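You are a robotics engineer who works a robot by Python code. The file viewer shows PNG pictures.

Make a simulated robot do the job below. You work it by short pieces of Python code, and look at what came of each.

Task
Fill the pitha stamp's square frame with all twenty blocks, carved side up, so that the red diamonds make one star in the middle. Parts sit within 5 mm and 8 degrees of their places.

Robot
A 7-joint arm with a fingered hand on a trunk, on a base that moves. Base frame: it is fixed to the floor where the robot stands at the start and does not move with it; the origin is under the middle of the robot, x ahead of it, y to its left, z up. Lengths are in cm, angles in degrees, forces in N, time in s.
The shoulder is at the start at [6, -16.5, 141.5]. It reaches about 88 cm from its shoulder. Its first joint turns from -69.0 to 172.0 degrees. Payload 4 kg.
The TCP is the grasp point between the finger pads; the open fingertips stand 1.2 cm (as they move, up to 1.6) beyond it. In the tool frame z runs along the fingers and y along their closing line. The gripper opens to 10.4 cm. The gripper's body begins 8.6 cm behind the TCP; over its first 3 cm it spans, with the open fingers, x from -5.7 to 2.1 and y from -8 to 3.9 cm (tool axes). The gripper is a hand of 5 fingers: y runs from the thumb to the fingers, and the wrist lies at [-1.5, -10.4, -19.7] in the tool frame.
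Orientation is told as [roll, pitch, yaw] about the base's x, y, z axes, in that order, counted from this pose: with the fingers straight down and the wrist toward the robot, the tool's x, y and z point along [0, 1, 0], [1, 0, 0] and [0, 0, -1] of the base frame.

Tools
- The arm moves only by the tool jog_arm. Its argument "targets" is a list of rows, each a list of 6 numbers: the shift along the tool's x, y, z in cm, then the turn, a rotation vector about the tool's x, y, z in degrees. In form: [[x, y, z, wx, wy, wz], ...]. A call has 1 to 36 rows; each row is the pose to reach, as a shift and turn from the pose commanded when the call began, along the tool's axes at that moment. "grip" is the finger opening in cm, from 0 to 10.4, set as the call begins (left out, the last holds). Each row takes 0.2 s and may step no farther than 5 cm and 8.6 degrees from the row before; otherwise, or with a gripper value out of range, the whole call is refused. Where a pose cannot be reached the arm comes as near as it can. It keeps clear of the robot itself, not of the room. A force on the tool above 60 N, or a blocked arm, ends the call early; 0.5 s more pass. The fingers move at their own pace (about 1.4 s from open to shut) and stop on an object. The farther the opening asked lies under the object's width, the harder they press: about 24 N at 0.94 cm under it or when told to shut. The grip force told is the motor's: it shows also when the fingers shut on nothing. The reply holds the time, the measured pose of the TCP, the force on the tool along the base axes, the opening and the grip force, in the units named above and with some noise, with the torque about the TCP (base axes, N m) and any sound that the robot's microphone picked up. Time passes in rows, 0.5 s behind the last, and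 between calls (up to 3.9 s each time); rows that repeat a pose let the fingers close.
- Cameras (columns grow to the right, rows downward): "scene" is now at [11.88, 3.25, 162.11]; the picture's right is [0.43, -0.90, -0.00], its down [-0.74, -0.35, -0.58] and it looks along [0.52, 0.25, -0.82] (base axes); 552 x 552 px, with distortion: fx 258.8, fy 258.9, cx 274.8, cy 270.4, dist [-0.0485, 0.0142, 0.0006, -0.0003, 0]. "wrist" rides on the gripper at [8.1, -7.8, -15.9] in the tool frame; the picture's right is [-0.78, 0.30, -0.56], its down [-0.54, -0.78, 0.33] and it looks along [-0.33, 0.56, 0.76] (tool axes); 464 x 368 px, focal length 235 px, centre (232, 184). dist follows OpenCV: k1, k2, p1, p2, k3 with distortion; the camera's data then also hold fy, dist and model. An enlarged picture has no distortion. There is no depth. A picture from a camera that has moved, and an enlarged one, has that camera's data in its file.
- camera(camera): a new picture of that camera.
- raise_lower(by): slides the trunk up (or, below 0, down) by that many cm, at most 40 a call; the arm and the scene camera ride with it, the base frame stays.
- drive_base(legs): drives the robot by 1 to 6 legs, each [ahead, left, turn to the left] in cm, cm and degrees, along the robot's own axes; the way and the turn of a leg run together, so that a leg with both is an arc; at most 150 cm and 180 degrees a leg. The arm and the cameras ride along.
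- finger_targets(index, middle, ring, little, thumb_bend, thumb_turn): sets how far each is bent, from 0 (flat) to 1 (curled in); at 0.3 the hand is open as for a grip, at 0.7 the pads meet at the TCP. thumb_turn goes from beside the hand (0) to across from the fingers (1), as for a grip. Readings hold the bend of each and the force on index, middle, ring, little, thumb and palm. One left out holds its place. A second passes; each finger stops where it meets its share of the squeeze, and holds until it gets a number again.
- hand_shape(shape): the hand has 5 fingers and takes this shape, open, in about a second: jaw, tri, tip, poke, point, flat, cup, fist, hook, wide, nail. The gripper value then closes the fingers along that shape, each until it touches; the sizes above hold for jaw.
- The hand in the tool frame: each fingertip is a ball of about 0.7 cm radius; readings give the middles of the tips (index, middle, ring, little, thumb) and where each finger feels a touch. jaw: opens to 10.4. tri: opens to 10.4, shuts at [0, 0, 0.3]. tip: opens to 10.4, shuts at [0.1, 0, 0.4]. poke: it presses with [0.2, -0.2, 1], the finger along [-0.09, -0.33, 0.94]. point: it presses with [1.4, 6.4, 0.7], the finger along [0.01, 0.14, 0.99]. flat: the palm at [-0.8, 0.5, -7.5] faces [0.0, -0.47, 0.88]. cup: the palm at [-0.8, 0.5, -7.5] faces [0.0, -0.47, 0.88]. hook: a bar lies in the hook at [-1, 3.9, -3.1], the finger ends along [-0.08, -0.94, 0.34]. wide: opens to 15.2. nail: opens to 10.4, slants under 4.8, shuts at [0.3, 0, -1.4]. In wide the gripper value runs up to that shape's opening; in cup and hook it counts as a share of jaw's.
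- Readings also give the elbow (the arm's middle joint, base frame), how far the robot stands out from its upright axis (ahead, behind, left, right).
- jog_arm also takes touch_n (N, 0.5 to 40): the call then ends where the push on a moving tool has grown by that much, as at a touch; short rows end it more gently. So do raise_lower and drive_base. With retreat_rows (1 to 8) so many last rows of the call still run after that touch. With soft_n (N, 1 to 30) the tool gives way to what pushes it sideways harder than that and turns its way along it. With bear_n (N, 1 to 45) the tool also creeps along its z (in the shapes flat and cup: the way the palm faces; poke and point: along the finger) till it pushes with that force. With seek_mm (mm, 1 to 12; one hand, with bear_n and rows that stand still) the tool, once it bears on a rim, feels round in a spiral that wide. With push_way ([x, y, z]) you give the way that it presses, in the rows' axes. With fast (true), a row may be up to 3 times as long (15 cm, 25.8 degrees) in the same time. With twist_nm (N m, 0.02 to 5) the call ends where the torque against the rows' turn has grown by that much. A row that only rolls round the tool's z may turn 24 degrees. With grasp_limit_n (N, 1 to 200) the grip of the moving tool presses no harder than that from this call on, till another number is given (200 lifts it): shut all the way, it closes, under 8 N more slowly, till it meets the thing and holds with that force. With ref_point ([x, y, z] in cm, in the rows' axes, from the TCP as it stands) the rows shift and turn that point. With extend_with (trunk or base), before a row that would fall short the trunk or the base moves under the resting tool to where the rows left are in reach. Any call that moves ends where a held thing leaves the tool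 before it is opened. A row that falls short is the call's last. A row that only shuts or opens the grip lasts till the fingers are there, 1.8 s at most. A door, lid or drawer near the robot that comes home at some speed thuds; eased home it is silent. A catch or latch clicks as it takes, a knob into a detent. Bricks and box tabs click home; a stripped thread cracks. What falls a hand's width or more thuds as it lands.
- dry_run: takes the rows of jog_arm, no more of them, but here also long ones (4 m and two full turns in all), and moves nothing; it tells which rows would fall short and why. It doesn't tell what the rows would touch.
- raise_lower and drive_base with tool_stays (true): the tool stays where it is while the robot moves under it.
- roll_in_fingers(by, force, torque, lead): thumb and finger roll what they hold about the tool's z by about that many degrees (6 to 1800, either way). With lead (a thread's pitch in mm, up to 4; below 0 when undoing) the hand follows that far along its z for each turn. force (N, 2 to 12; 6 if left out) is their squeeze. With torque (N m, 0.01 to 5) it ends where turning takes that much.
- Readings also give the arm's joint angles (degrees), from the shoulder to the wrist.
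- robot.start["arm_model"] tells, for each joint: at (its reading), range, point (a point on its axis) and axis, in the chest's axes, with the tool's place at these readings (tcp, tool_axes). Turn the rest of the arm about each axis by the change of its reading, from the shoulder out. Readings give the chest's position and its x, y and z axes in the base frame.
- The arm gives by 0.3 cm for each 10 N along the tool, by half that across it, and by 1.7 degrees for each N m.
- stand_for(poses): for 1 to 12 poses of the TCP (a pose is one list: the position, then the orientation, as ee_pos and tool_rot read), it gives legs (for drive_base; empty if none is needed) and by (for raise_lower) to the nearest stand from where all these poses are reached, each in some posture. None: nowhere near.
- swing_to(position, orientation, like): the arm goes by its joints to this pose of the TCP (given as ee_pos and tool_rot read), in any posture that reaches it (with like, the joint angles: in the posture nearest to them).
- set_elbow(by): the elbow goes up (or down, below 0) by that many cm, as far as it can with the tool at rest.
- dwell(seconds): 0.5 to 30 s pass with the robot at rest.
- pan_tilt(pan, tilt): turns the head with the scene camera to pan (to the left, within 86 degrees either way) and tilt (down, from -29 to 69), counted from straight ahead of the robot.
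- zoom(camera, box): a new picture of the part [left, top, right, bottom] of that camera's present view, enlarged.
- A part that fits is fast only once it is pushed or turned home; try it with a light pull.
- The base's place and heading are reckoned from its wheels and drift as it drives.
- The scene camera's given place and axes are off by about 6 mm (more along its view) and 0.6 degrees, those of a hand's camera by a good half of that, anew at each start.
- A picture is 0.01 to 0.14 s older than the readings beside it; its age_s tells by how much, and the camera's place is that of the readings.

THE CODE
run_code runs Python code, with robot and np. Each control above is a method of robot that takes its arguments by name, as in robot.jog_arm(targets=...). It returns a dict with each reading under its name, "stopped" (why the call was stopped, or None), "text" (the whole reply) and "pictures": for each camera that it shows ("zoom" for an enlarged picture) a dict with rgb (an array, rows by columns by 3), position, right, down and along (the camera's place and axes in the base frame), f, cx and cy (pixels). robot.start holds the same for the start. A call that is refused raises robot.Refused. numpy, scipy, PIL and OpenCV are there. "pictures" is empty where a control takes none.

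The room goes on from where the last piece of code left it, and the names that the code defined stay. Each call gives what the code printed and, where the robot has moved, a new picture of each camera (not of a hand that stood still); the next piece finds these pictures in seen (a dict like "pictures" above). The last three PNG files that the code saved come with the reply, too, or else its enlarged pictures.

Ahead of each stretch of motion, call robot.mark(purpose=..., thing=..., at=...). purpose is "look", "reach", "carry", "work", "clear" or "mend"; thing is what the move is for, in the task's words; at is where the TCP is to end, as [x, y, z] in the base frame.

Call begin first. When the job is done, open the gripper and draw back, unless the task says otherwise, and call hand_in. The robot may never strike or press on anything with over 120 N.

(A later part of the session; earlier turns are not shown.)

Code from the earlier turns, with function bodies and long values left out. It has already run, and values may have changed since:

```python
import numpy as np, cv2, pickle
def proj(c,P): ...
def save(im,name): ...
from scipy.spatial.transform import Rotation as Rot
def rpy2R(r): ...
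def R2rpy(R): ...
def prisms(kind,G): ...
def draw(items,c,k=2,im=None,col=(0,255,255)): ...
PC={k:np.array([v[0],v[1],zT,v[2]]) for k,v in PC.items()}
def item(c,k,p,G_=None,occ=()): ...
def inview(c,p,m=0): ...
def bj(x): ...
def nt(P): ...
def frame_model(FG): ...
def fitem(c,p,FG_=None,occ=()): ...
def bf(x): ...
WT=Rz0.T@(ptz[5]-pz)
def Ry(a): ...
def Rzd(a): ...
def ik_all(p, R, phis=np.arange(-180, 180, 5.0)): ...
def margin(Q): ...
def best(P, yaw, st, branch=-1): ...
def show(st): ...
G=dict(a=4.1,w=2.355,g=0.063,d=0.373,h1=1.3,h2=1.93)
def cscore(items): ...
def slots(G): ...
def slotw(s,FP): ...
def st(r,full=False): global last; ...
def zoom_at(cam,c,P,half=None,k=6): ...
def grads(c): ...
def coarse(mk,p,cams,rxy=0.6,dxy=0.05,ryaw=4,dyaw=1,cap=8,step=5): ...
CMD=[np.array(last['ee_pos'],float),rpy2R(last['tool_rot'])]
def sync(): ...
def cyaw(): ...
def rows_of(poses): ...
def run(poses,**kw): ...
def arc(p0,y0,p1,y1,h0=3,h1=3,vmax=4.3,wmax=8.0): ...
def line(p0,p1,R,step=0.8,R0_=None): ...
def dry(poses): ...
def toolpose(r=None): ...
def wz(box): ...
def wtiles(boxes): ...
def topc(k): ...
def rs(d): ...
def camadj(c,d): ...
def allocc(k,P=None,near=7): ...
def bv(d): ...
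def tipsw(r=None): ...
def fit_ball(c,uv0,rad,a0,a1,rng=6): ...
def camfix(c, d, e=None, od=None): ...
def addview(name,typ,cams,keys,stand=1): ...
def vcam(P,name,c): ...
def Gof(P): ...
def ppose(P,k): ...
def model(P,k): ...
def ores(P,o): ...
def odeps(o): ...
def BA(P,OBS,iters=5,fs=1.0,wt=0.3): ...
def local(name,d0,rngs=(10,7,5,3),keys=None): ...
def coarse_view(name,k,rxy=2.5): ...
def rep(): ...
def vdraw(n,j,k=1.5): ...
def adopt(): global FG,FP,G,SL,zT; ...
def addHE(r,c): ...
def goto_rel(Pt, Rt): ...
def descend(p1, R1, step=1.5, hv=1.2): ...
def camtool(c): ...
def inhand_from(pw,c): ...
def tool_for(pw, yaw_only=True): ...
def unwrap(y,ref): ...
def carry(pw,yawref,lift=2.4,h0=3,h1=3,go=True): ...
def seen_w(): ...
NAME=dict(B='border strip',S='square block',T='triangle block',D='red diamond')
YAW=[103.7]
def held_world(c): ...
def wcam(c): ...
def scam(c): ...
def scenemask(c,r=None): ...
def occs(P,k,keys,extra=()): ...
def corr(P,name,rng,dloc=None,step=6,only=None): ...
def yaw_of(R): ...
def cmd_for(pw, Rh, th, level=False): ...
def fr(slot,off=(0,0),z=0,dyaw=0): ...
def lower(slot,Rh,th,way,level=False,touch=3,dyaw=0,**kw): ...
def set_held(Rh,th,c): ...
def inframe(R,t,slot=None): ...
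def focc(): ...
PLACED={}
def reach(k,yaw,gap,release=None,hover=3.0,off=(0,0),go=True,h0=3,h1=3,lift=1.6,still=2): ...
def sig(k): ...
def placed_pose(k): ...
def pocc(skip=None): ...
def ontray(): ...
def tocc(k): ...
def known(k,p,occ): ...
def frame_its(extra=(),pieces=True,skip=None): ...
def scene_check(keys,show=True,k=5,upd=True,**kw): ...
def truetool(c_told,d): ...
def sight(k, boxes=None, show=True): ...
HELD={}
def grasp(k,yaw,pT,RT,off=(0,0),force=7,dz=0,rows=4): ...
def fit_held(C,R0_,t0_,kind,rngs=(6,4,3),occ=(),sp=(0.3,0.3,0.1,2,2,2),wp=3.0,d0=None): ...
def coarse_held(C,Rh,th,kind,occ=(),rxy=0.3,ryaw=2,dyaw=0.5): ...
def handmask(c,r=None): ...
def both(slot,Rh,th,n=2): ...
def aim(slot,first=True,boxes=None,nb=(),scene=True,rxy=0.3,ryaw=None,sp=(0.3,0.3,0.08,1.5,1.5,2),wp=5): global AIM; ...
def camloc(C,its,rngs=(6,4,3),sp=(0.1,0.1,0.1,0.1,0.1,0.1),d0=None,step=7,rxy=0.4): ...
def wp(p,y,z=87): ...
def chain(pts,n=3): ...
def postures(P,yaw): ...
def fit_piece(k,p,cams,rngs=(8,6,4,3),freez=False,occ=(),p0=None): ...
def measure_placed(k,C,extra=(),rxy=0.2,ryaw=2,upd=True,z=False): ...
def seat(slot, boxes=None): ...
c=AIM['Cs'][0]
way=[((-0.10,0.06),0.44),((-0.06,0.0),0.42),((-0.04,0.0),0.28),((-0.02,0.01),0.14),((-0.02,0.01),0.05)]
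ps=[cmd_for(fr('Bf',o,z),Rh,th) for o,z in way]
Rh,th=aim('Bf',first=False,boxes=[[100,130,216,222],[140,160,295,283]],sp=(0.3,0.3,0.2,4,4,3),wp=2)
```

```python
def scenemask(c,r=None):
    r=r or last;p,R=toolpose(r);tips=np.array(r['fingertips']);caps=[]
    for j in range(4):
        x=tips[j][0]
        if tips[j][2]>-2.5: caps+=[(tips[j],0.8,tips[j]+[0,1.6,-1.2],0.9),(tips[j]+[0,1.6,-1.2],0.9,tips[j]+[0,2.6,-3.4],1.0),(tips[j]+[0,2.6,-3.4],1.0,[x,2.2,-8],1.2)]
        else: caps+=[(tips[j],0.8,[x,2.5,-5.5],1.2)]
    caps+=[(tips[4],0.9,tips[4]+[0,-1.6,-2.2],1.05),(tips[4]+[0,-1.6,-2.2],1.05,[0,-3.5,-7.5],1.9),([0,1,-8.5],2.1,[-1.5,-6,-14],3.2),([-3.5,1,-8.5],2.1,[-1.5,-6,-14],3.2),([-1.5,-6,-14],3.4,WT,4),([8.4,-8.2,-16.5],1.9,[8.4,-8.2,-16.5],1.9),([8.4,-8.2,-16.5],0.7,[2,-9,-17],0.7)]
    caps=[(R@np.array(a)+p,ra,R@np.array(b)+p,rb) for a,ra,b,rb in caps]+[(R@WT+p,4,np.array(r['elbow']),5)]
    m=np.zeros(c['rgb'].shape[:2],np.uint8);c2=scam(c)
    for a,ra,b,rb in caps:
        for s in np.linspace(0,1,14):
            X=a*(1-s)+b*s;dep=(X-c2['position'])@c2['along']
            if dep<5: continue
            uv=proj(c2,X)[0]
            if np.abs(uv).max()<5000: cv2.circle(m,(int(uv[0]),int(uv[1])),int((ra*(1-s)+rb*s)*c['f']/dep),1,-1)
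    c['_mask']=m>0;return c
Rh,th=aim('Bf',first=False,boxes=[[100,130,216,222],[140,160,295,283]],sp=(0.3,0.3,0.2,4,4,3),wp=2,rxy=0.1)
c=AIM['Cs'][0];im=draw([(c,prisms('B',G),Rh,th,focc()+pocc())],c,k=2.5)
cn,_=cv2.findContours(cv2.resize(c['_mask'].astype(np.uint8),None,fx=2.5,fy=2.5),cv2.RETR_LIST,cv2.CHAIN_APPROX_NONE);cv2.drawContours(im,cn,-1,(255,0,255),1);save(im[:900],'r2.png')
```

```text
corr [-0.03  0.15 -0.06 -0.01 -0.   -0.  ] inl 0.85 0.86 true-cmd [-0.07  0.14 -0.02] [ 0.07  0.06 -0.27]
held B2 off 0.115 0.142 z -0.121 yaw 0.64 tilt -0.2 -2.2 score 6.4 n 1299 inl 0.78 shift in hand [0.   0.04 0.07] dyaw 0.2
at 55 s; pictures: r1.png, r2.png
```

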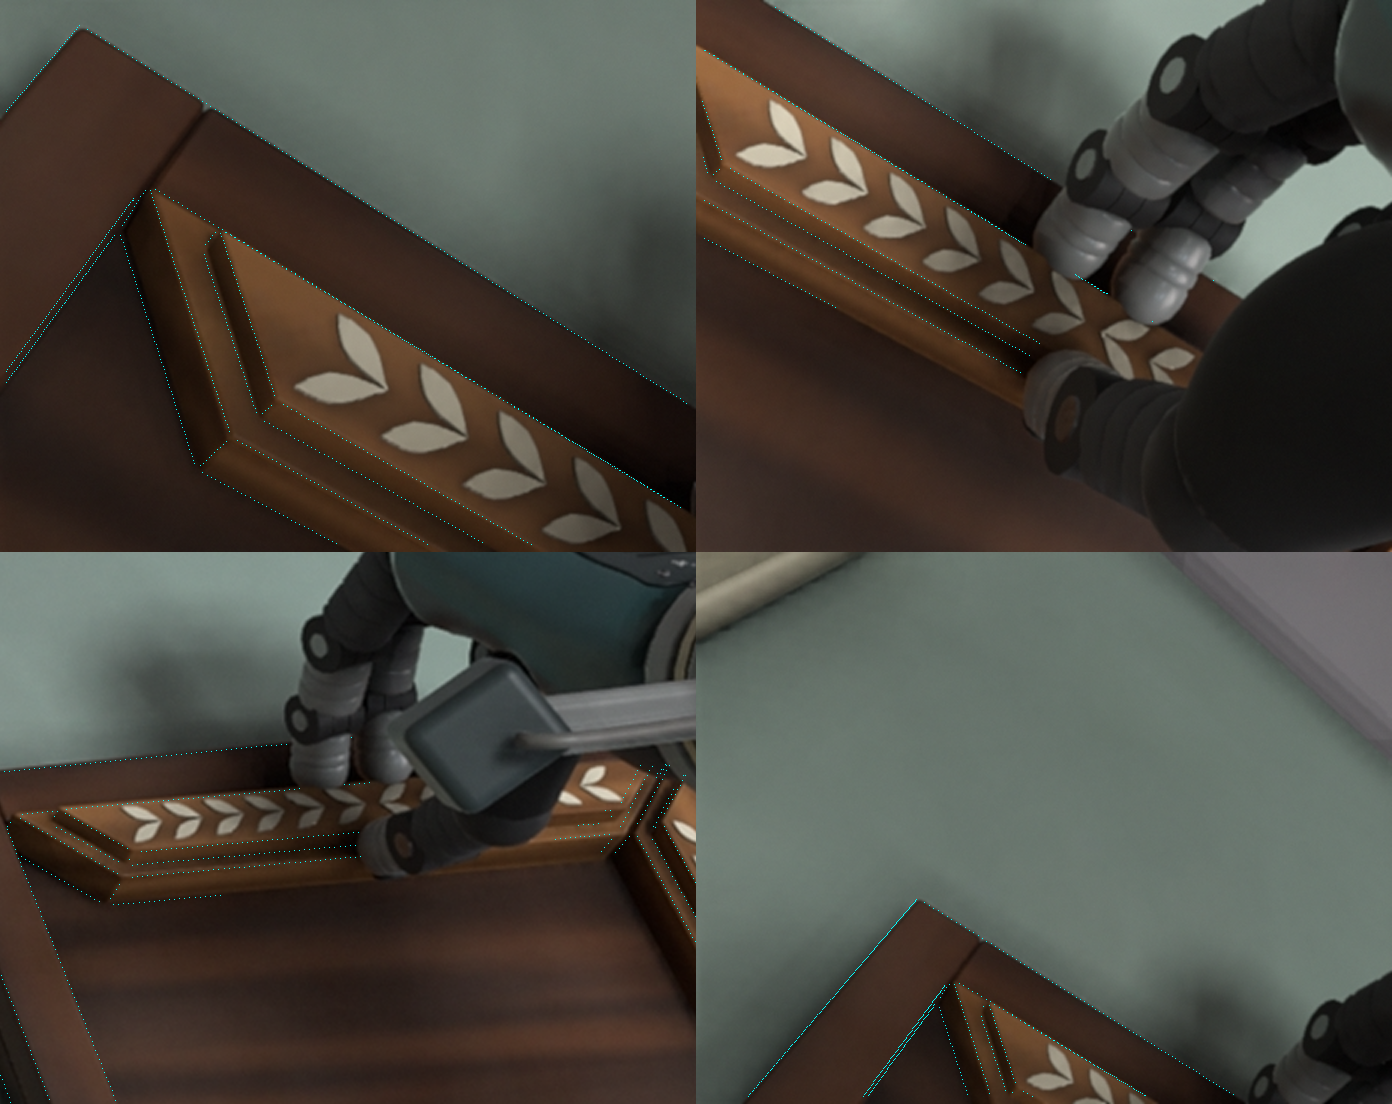

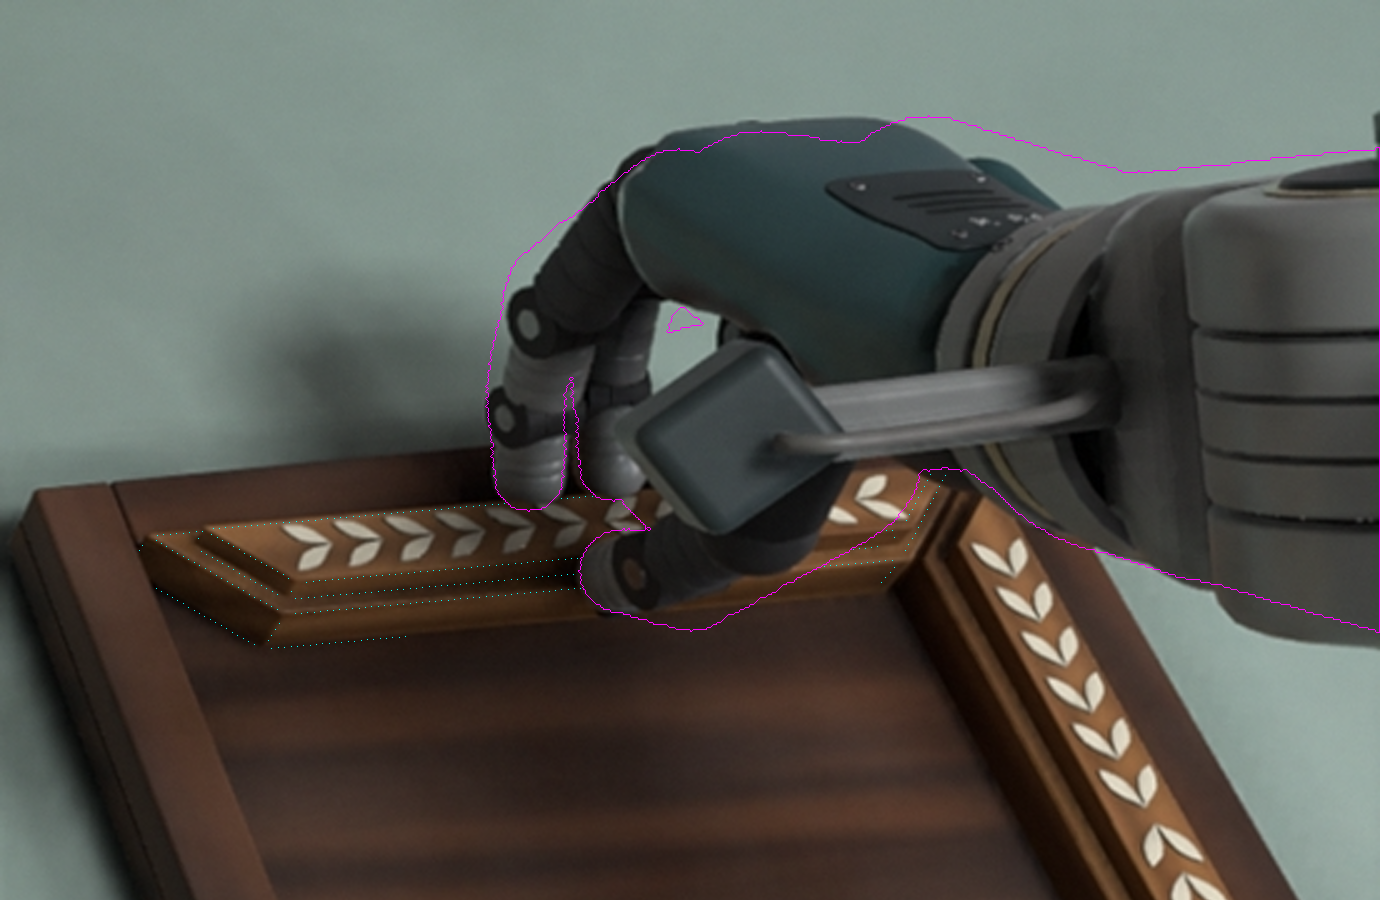

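```python
PLACED['B2']=dict(slot='Bf',off=np.array([0.03,0.07,0.0]))
YAW[0]=15
reach('B4',PC['B4'][3],2.7);HELD.clear()
scene_check(['B1','B3','B2'])
pT,RT,v,d=sight('B4')
```

```text
21 rows every row is in reach [71.42 26.3  86.04] 103.06494381316679
t60.1 stop: None pos [71.23, 1.83, 85.41] rot [0.1, -0.1, 14.5] F [-0.1, 0.1, -0.6] gap 2.65 grip 0.1 ff [0.1, 0.0, 0.0, 0.0, 0.0, 0.0]
t64.7 stop: None pos [71.52, 26.38, 86.07] rot [-0.1, -0.4, 102.9] F [-0.4, -0.4, 0.0] gap 2.65 grip 0.0 ff [0.0, 0.0, 0.0, 0.0, 0.0, 0.0]
q [64.7, 64.0, -93.7, 63.2, 135.6, -56.1, -94.4] elbow [50.02, 3.26, 121.2]
scene corr [ 0.02  0.02 -0.01 -0.01  0.    0.  ] inl 0.96
B1 Bn off 0.010 0.041 z 0.000 yaw 0.31 score 7.2 n 349 inl 0.79
B3 Br off 0.086 -0.013 z 0.000 yaw -0.01 score 7.6 n 277 inl 0.89
B2 Bf off -0.073 0.105 z 0.000 yaw -0.53 score 7.2 n 254 inl 0.87
corr [-0.14  0.01  0.11 -0.    0.01 -0.03] inl 0.77 B4 [ 71.41  26.3   80.57 103.23] moved [-0.01  0.01  0.    0.17] n 681 inl 0.72 true-cmd [-0.04  0.15  0.11] [-0.15 -0.49 -0.32]
at 65 s; pictures: scene, wrist, sc.png, r1.png
```

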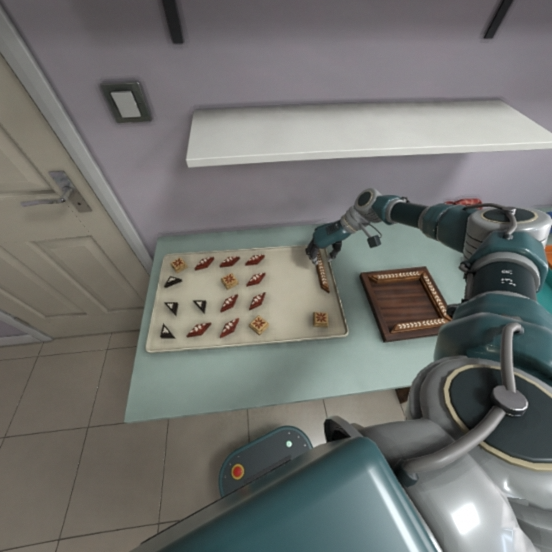

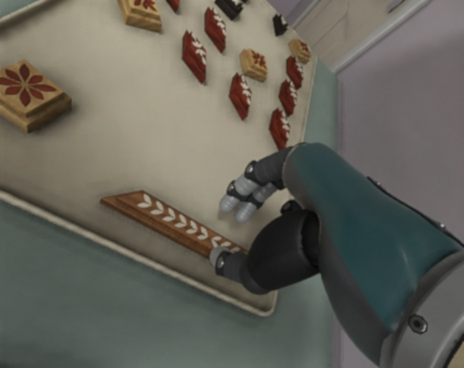

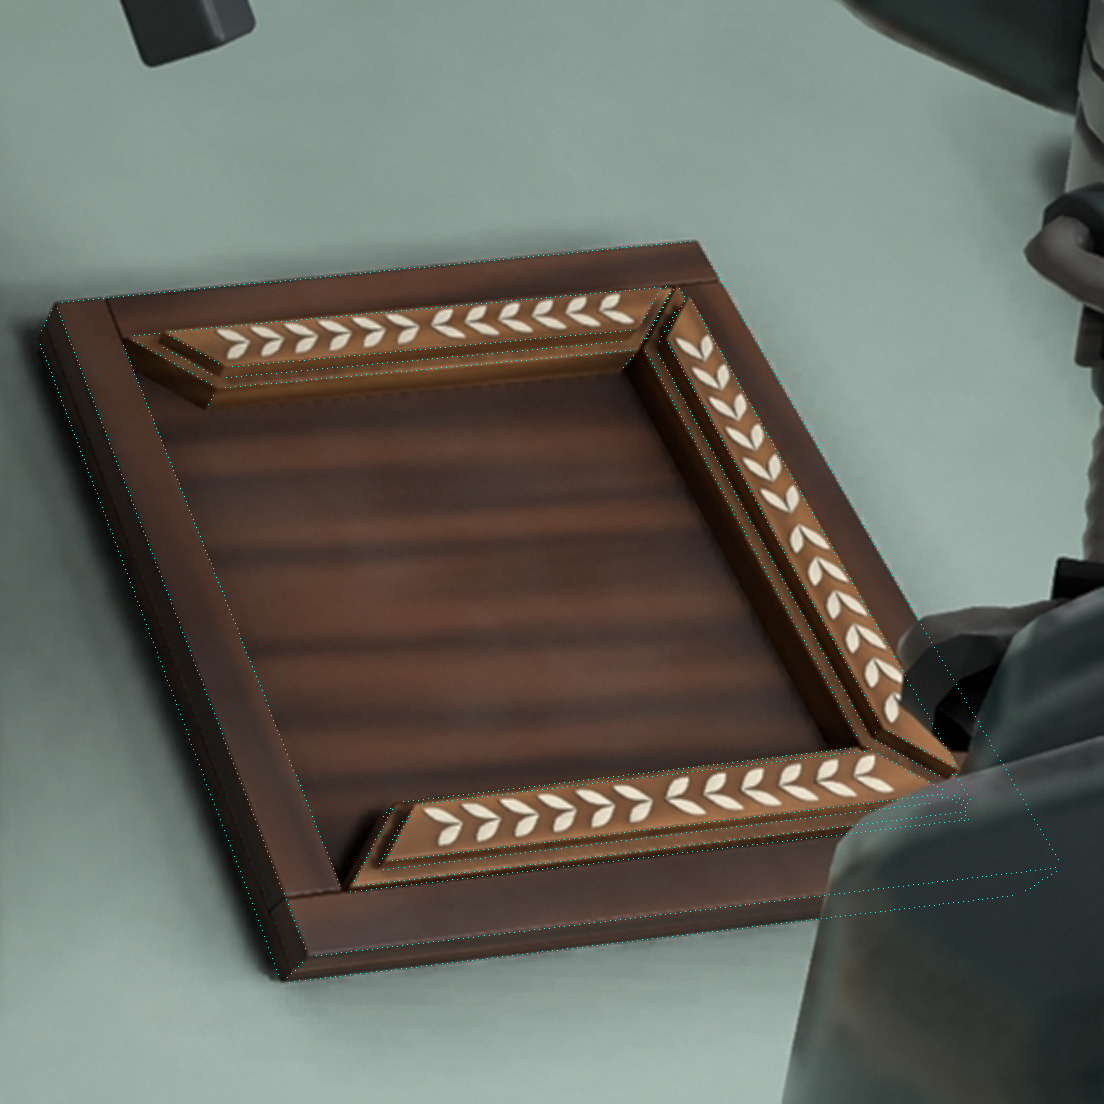

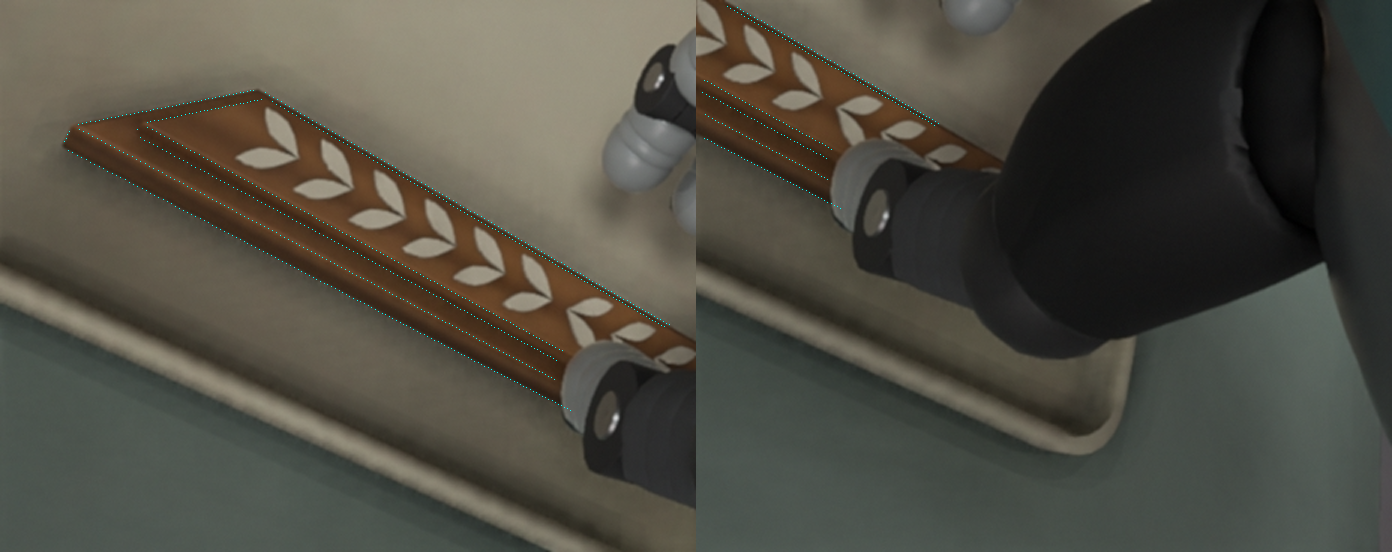

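```python
def expect(tilt,dy=-0.09,dz=-0.06):
    tp=np.array(last['fingertips']);fy=tp[0,1] if last['shape']!='tri' else (tp[0,1]+tp[1,1])/2
    top=HELD['t']+HELD['R']@np.array([0,0,G['h2']])+[0,(fy+tp[4,1])/2+dy,dz]
    HELD['R']=Rot.from_euler('x',tilt,degrees=True).as_matrix()@HELD['R'];HELD['t']=top-HELD['R']@np.array([0,0,G['h2']]);HELD['adj']=True
def carry(pw,yawref,lift=2.4,h0=3,h1=3,go=True,drop=1.2):
    p1,R1=tool_for(pw,False);y1=unwrap(R2rpy(R1)[2],yawref);p0=CMD[0].copy();y0=unwrap(cyaw(),YAW[0])
    tl=Rot.from_matrix(rpy2R([0,0,y1]).T@R1).as_rotvec()
    A=arc(p0+[0,0,lift],y0,p1+[0,0,drop],y1,h0,h1*0.6);n=len(A)
    A=[(p,R@Rot.from_rotvec(tl*(i+1)/n).as_matrix()) for i,(p,R) in enumerate(A)]
    ps=line(p0,p0+[0,0,lift],rpy2R([0,0,y0]),0.8)+A+line(p1+[0,0,drop],p1,R1,0.6)
    if len(ps)>36: print('too many rows',len(ps));return False
    r=robot.dry_run(targets=rows_of(ps));ok='every row' in r['text'];print(len(ps),'rows',r['text'].split('\n')[0],p1,R2rpy(R1))
    if go and ok:
        robot.mark(purpose='carry',thing=NAME[HELD['k'][0]],at=p1.tolist());r=run(ps);YAW[0]=y1
        print('q',last['joint angles'],'elbow',last['elbow'],'touch',last.get('touch'));return not r['stopped']
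    return False
def arc(p0,y0,p1,y1,h0=3,h1=3,vmax=4.3,wmax=8.0):
    p0=np.array(p0,float);p1=np.array(p1,float)
    for n in range(3,37):
        u=np.arange(0,n+1)/n;s=3*u**2-2*u**3
        P=p0+(p1-p0)*s[:,None];P[:,2]+=3*u*(1-u)**2*h0+3*u**2*(1-u)*h1
        sy=s
        if abs(y1-y0)>100:
            vv=np.clip(np.minimum(u[:-1]+.5/n,1-u[:-1]-.5/n)/0.15,0,1);sy=np.r_[0,np.cumsum(vv)]/vv.sum()
        Y=y0+(y1-y0)*sy
        if np.linalg.norm(np.diff(P,axis=0),axis=1).max()<=vmax and np.abs(np.diff(Y)).max()<=wmax: break
    return [(P[i],rpy2R([0,0,Y[i]])) for i in range(1,n+1)]
# sign check of the expected lean: the block's top leans toward the fingers
Rt=rpy2R([0,0,0]);print((Rt@Rot.from_euler('x',2.7,degrees=True).as_matrix()@Rt.T)[:,2])
if grasp('B4',PC['B4'][3],pT,RT) and 0.9<last['finger_gap']<1.5:
    expect(2.7)
    if carry(fr('Bl',(0,-0.03),2.3),-75):
        Rh,th=aim('Bl',nb=['B2','B1'])
```

```text
[0.05 0.   1.  ]
t65.7 stop: None pos [71.43, 26.26, 82.97] rot [0.1, 0.0, 103.3] F [-0.2, -0.5, -0.1] gap 2.65 grip 0.2 ff [0.0, 0.1, 0.0, 0.0, 0.1, 0.0]
t67.6 stop: None pos [71.45, 26.31, 83.0] rot [0.1, 0.0, 103.3] F [-0.6, 0.6, 0.8] gap 1.05 grip 7.8 ff [4.0, 3.4, 0.0, 0.0, 7.2, 0.2]
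tips [0.94, 1.11, 0.41] [-0.93, 1.23, 0.36] [-0.02, -1.51, 0.24] touch [[0.94, 0.66, 0.43], [-0.56, 0.84, 0.86], None, None, [-0.01, -1.0, 0.25]]
34 rows every row is in reach [60.76  7.29 85.95] [  0.    -2.7  -74.87]
t74.7 stop: None pos [60.62, 7.35, 85.91] rot [-0.1, -2.4, -74.8] F [0.2, -0.4, -0.7] gap 1.16 grip 7.0 ff [3.6, 3.6, 0.1, 0.0, 6.7, 0.0]
q [59.6, 80.9, -100.7, 107.7, 46.6, -86.7, 150.1] elbow [44.39, -4.32, 125.18] touch [[0.81, 0.63, 0.35], [-0.98, 0.73, 0.49], None, None, [-0.08, -1.03, 0.24]]
corr [-0.29 -0.19  0.03  0.06  0.01  0.05] inl 0.82 0.90 true-cmd [-0.15  0.03 -0.  ] [-0.02  0.39  0.23]
held B4 off -0.173 0.042 z 2.151 yaw 1.03 tilt 0.1 -1.4 score 5.7 n 1283 inl 0.91 shift in hand [-0.03  0.01  0.15] dyaw 0.8
B2 Bf off -0.076 0.014 z 0.000 yaw -0.60 score 7.1 n 533 inl 0.91
B1 not seen
at 75 s; pictures: scene, wrist, r1.png
```

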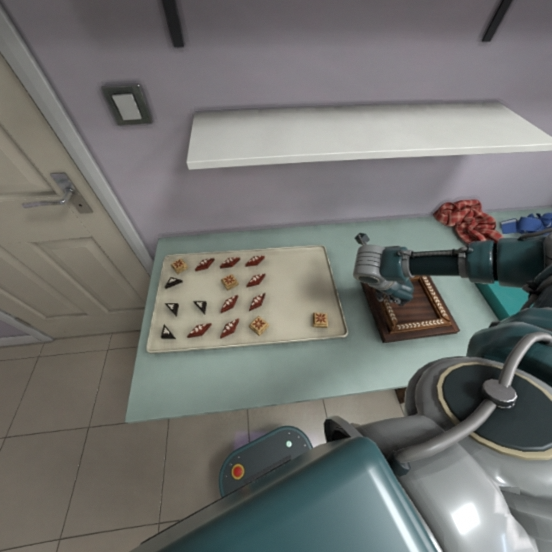

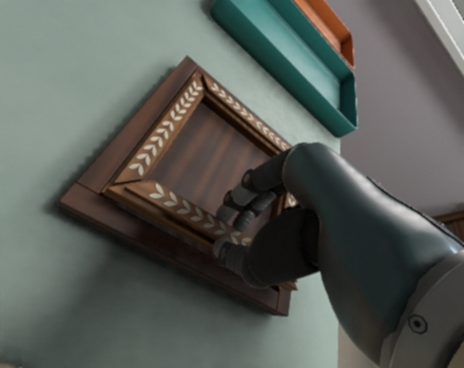

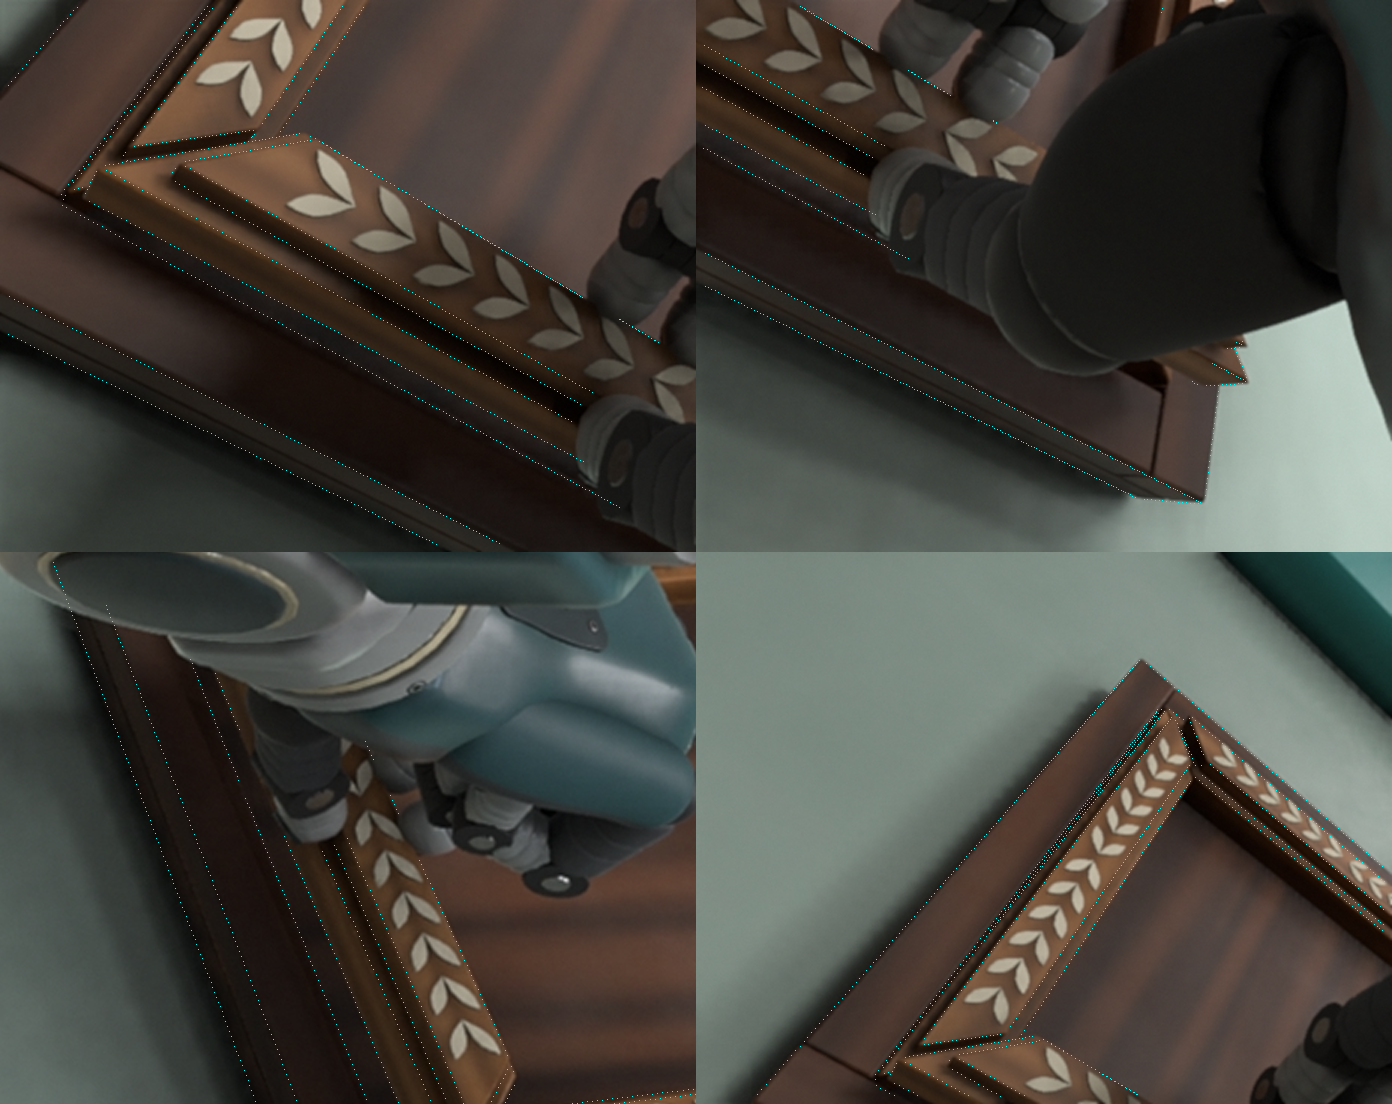

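```python
lower('Bl',Rh,th,[((0.0,-0.01),2.1),((0.0,-0.01),1.85),((0.0,-0.01),1.6)])
Rh,th=aim('Bl',first=False,rxy=0.06,ryaw=0.3,sp=(0.1,0.1,0.04,1,1,1))
```

```text
t75.8 stop: None pos [60.83, 7.35, 85.25] rot [0.2, -2.4, -76.0] F [-0.5, 0.4, -1.3] gap 1.16 grip 6.5 ff [3.6, 3.6, 0.0, 0.0, 6.7, 0.0]
corr [-0.13 -0.1  -0.14  0.02 -0.    0.  ] inl 0.81 0.90 true-cmd [-0.17  0.04 -0.  ] [ 0.23  0.36 -0.05]
held B4 off -0.014 0.006 z 1.599 yaw -0.27 tilt -0.2 -1.3 score 5.8 n 1269 inl 0.92 shift in hand [-0.01  0.    0.  ] dyaw 0.0
at 76 s; pictures: scene, wrist, r1.png
```

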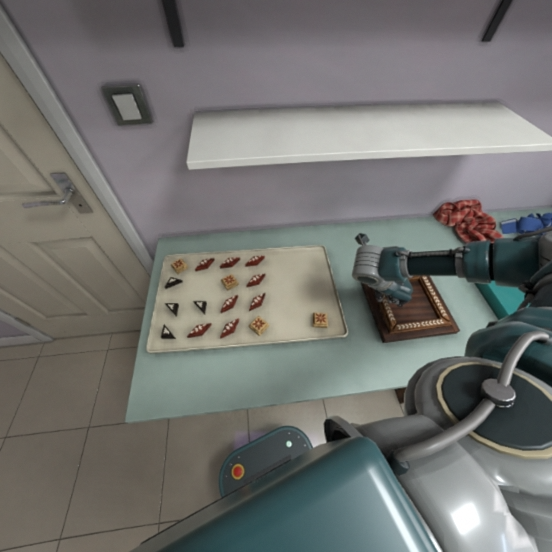

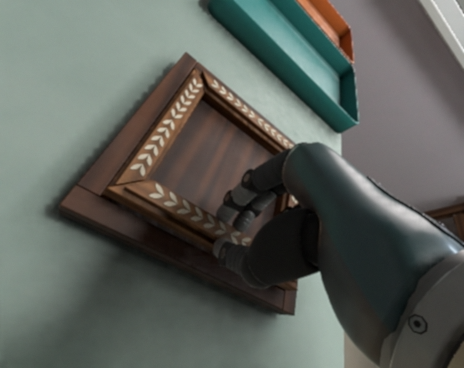

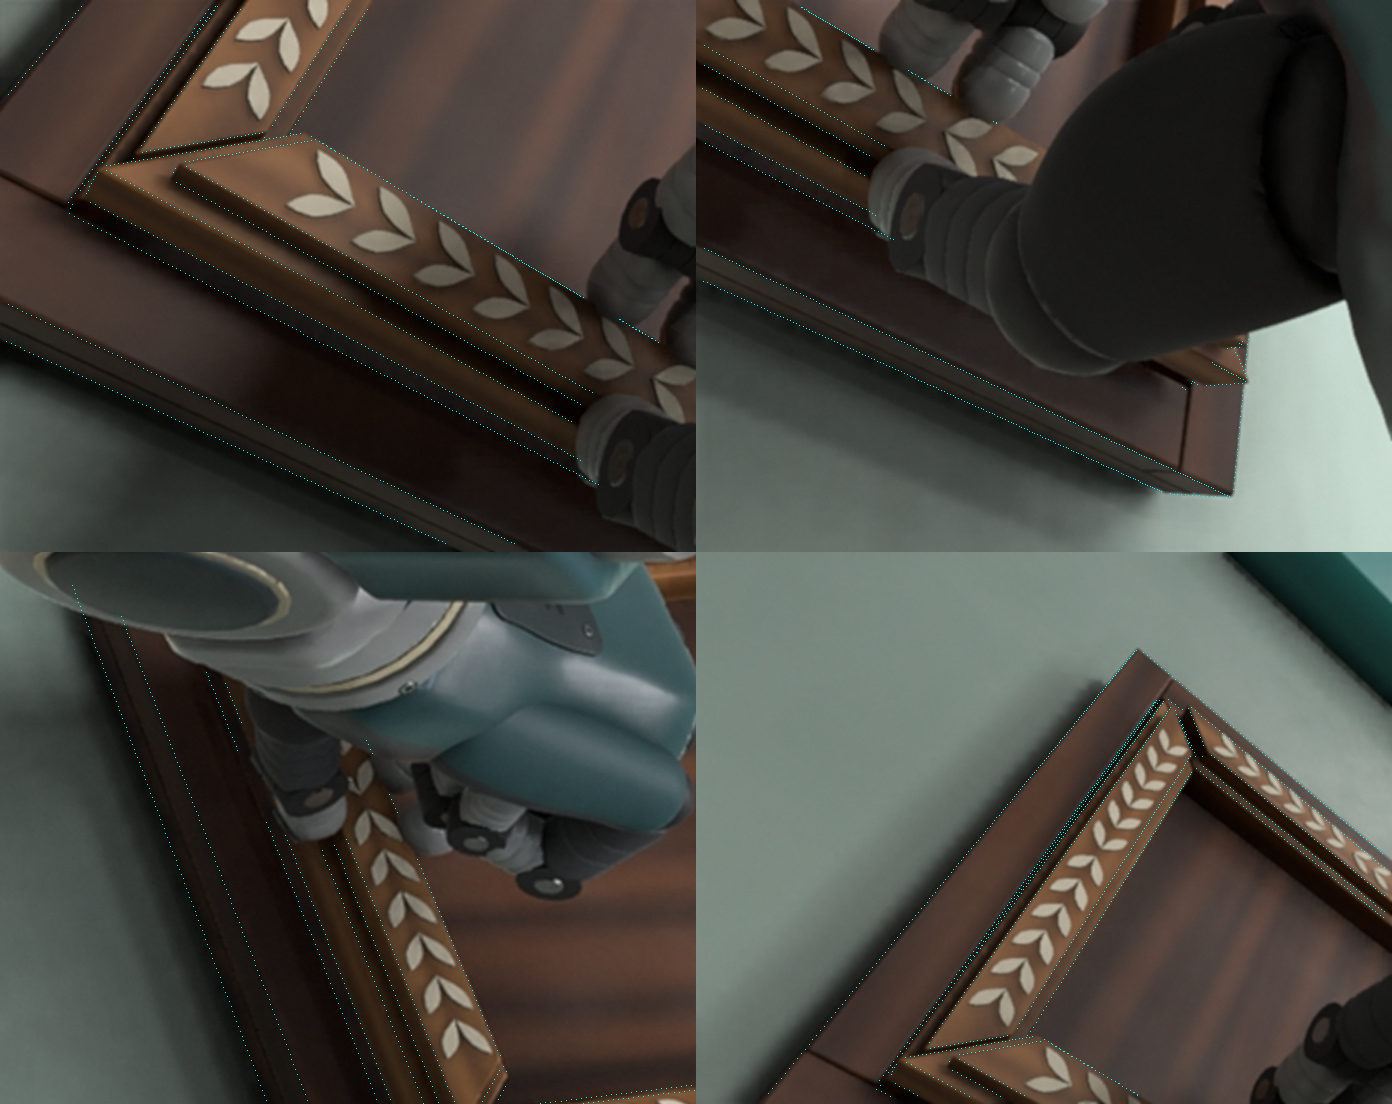

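```python
way=[((0,-0.02),1.4),((0,-0.02),1.15),((0,-0.02),0.85),((0,0.01),0.55),((0,0.05),0.28),((0,0.08),0.12),((0,0.08),0.03)]
lower('Bl',Rh,th,way,dyaw=-0.05);print(last['joint angles'],last.get('touch'))
Rh,th=seat('Bl')
```

```text
t77.5 stop: None pos [60.87, 7.36, 83.93] rot [0.3, -2.3, -76.0] F [-0.3, -1.1, -0.1] gap 1.17 grip 7.0 ff [4.2, 4.2, 0.0, 0.0, 6.3, 0.0]
[57.7, 78.3, -101.0, 104.4, 46.5, -84.9, 152.3] [[0.86, 0.58, 0.45], [-0.86, 0.61, 0.51], None, None, [-0.12, -1.01, 0.23]]
seat B4 off 0.046 0.059 z 0.114 yaw -0.33 tilt -0.2 -1.3 | refit off 0.010 0.027 z 0.114 yaw -0.03 tilt -0.4 -1.4 inl 0.73 0.91 true-cmd [-0.13  0.02  0.08]
at 77 s; pictures: scene, wrist, r1.png
```

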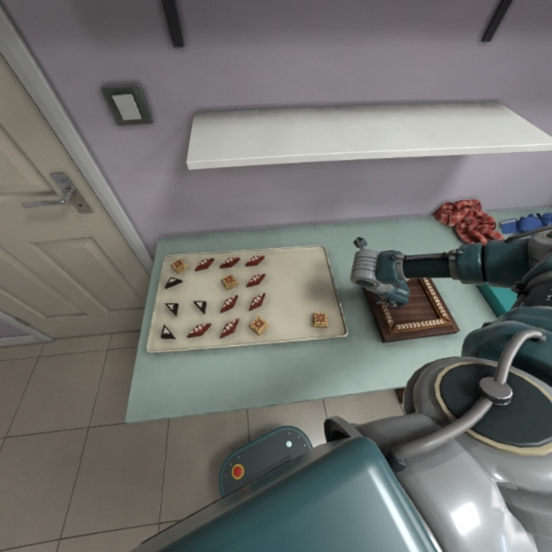

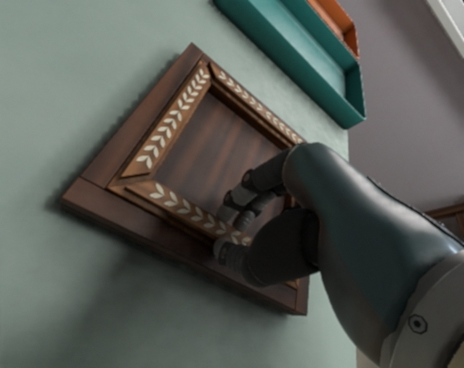

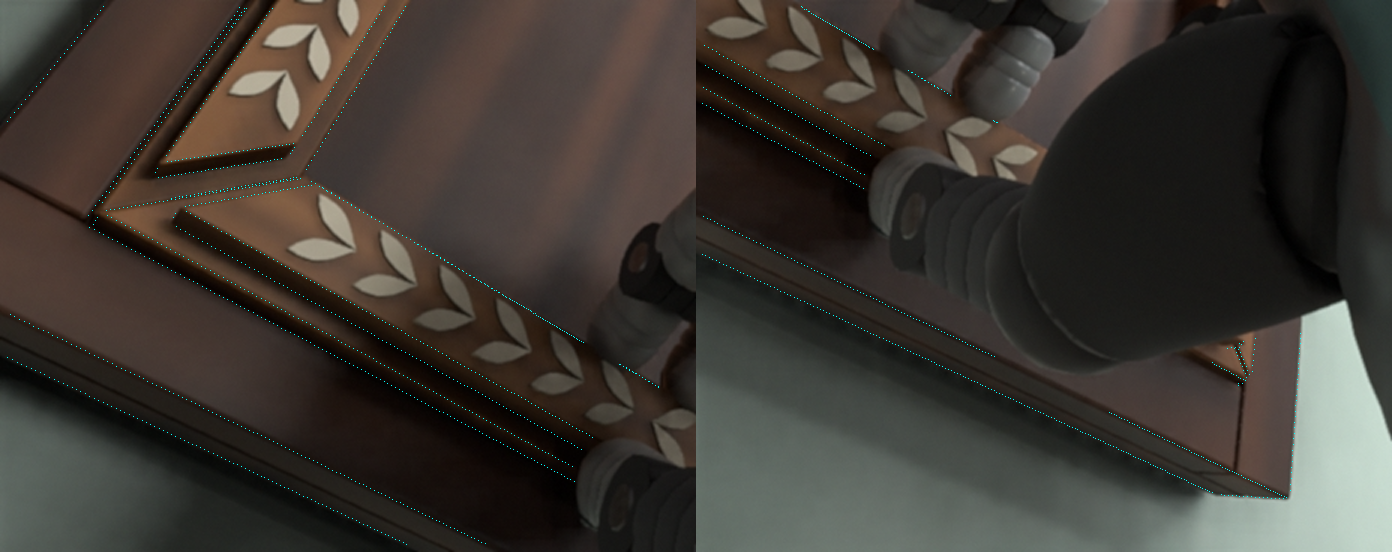

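```python
PLACED['B4']=dict(slot='Bl',off=np.array([0.02,0.0,0.0]))
YAW[0]=-76
reach('S1',PC['S1'][3],4.5,release=2.6);HELD.clear()
scene_check(['B1','B3','B2','B4'],upd=False)
pT,RT,v,d=sight('S1')
```

```text
20 rows every row is in reach [53.04 25.43 86.04] 5.24238858457402
t79.6 stop: None pos [60.9, 7.53, 85.52] rot [0.1, 0.0, -75.5] F [-0.3, -0.3, 0.2] gap 2.7 grip 0.0 ff [0.0, 0.0, 0.0, 0.0, 0.0, 0.0]
t83.1 stop: None pos [53.01, 25.62, 86.18] rot [0.2, 0.0, 5.2] F [0.1, 0.6, 0.4] gap 4.45 grip 0.1 ff [0.1, 0.1, 0.0, 0.0, 0.0, 0.1]
q [59.0, 77.9, -110.0, 130.4, 6.9, -67.8, 112.7] elbow [44.91, -3.58, 123.33]
scene corr [ 0.06 -0.01 -0.04 -0.    0.    0.01] inl 0.98
B1 Bn off 0.008 0.039 z 0.000 yaw 0.30 score 7.5 n 229 inl 1.00
B3 not seen
B2 Bf off -0.072 0.022 z 0.000 yaw -0.55 score 7.1 n 190 inl 0.87
B4 Bl off 0.111 0.059 z 0.000 yaw 0.06 score 7.2 n 68 inl 0.90
corr [-0.09  0.04 -0.04 -0.01  0.01  0.02] inl 0.90 S1 [53.03 25.43 80.57  5.04] moved [-0.01  0.    0.   -0.2 ] n 273 inl 0.89 true-cmd [-0.08  0.16  0.11] [ 0.31  0.07 -0.07]
at 83 s; pictures: scene, wrist, sc.png, r1.png
```

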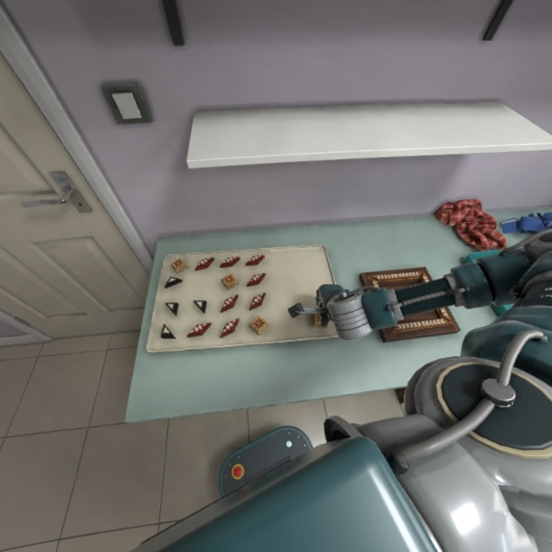

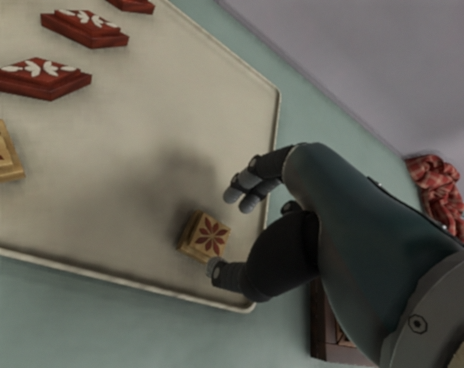

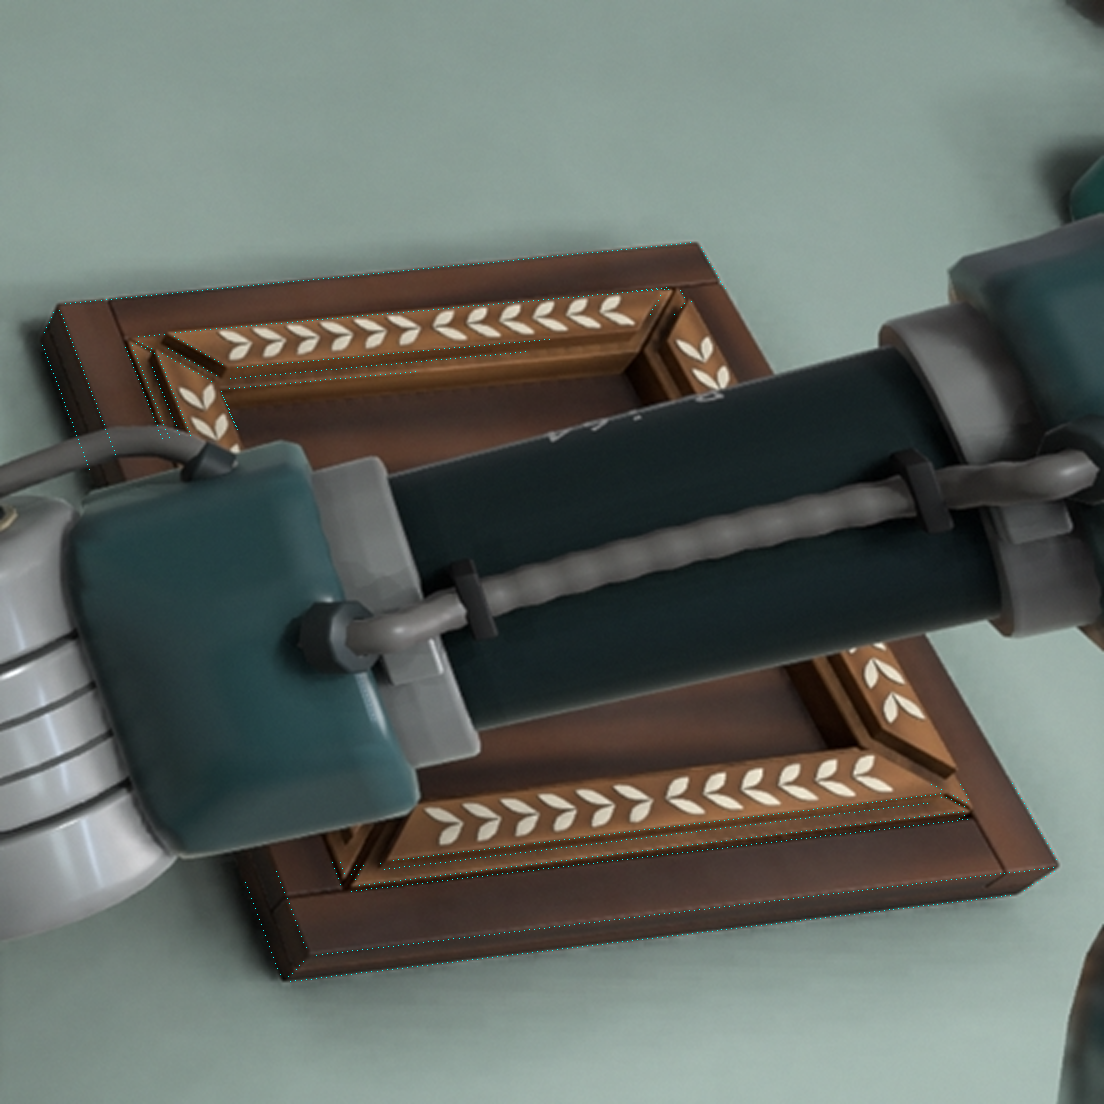

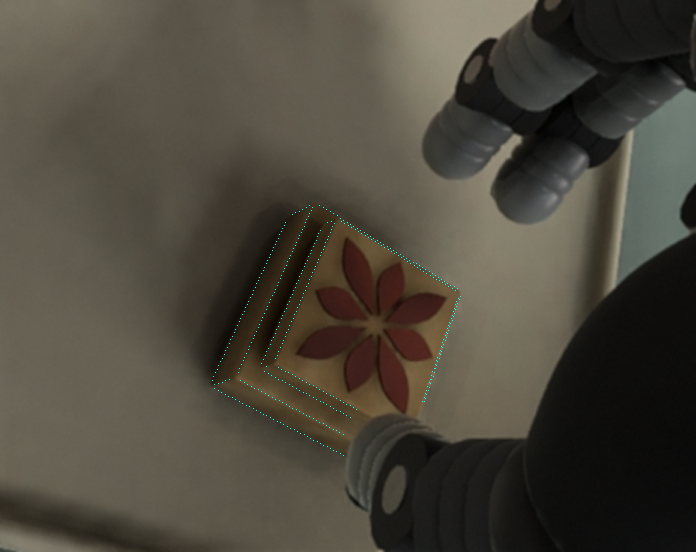

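```python
if grasp('S1',PC['S1'][3],pT,RT) and 2.6<last['finger_gap']<3.3:
    expect(1.5)
    if carry(fr('Sfr',(-0.2,0.05),2.3),15):
        Rh,th=aim('Sfr',nb=['B2','B3'])
```

```text
t84.4 stop: None pos [53.05, 25.4, 83.06] rot [0.5, -0.1, 5.3] F [-0.6, 0.0, 0.8] gap 4.45 grip 0.0 ff [0.1, 0.1, 0.0, 0.0, 0.0, 0.1]
t86.1 stop: None pos [52.98, 25.34, 83.06] rot [0.5, 0.0, 5.1] F [0.3, -0.4, 0.2] gap 2.79 grip 6.8 ff [3.6, 3.0, 0.1, 0.0, 6.4, 0.1]
tips [0.86, 2.11, 0.46] [-0.94, 2.2, 0.36] [0.03, -2.32, 0.4] touch [[0.8, 1.59, 0.46], [-0.77, 1.75, 0.87], None, None, [-0.07, -1.76, 0.3]]
19 rows every row is in reach [69.05 -4.06 85.94] [ 0.   -1.5  15.13]
t90.8 stop: None pos [69.11, -3.98, 85.94] rot [0.4, -1.7, 14.8] F [0.1, -0.8, -0.3] gap 2.79 grip 7.7 ff [3.6, 2.7, 0.1, 0.0, 6.1, 0.0]
q [34.7, 97.5, -89.8, 83.0, 36.7, 4.0, 68.3] elbow [38.35, -8.84, 130.6] touch [[0.75, 1.61, 0.45], [-0.89, 1.71, 0.41], None, None, [0.01, -1.78, 0.21]]
corr [-0.01 -0.01  0.08  0.01 -0.03  0.05] inl 0.85 0.85 true-cmd [-0.03  0.17 -0.07] [ 0.42 -0.14 -0.39]
held S1 off -0.195 0.282 z 2.231 yaw -0.08 tilt 0.3 -0.0 score 6.1 n 643 inl 0.86 shift in hand [ 0.04 -0.02 -0.  ] dyaw 0.3
B2 Bf off -0.069 -0.032 z 0.000 yaw -0.39 score 6.2 n 933 inl 0.83
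B3 Br off -0.005 -0.024 z 0.000 yaw -0.05 score 7.9 n 326 inl 0.72
at 91 s; pictures: scene, wrist, r1.png
```

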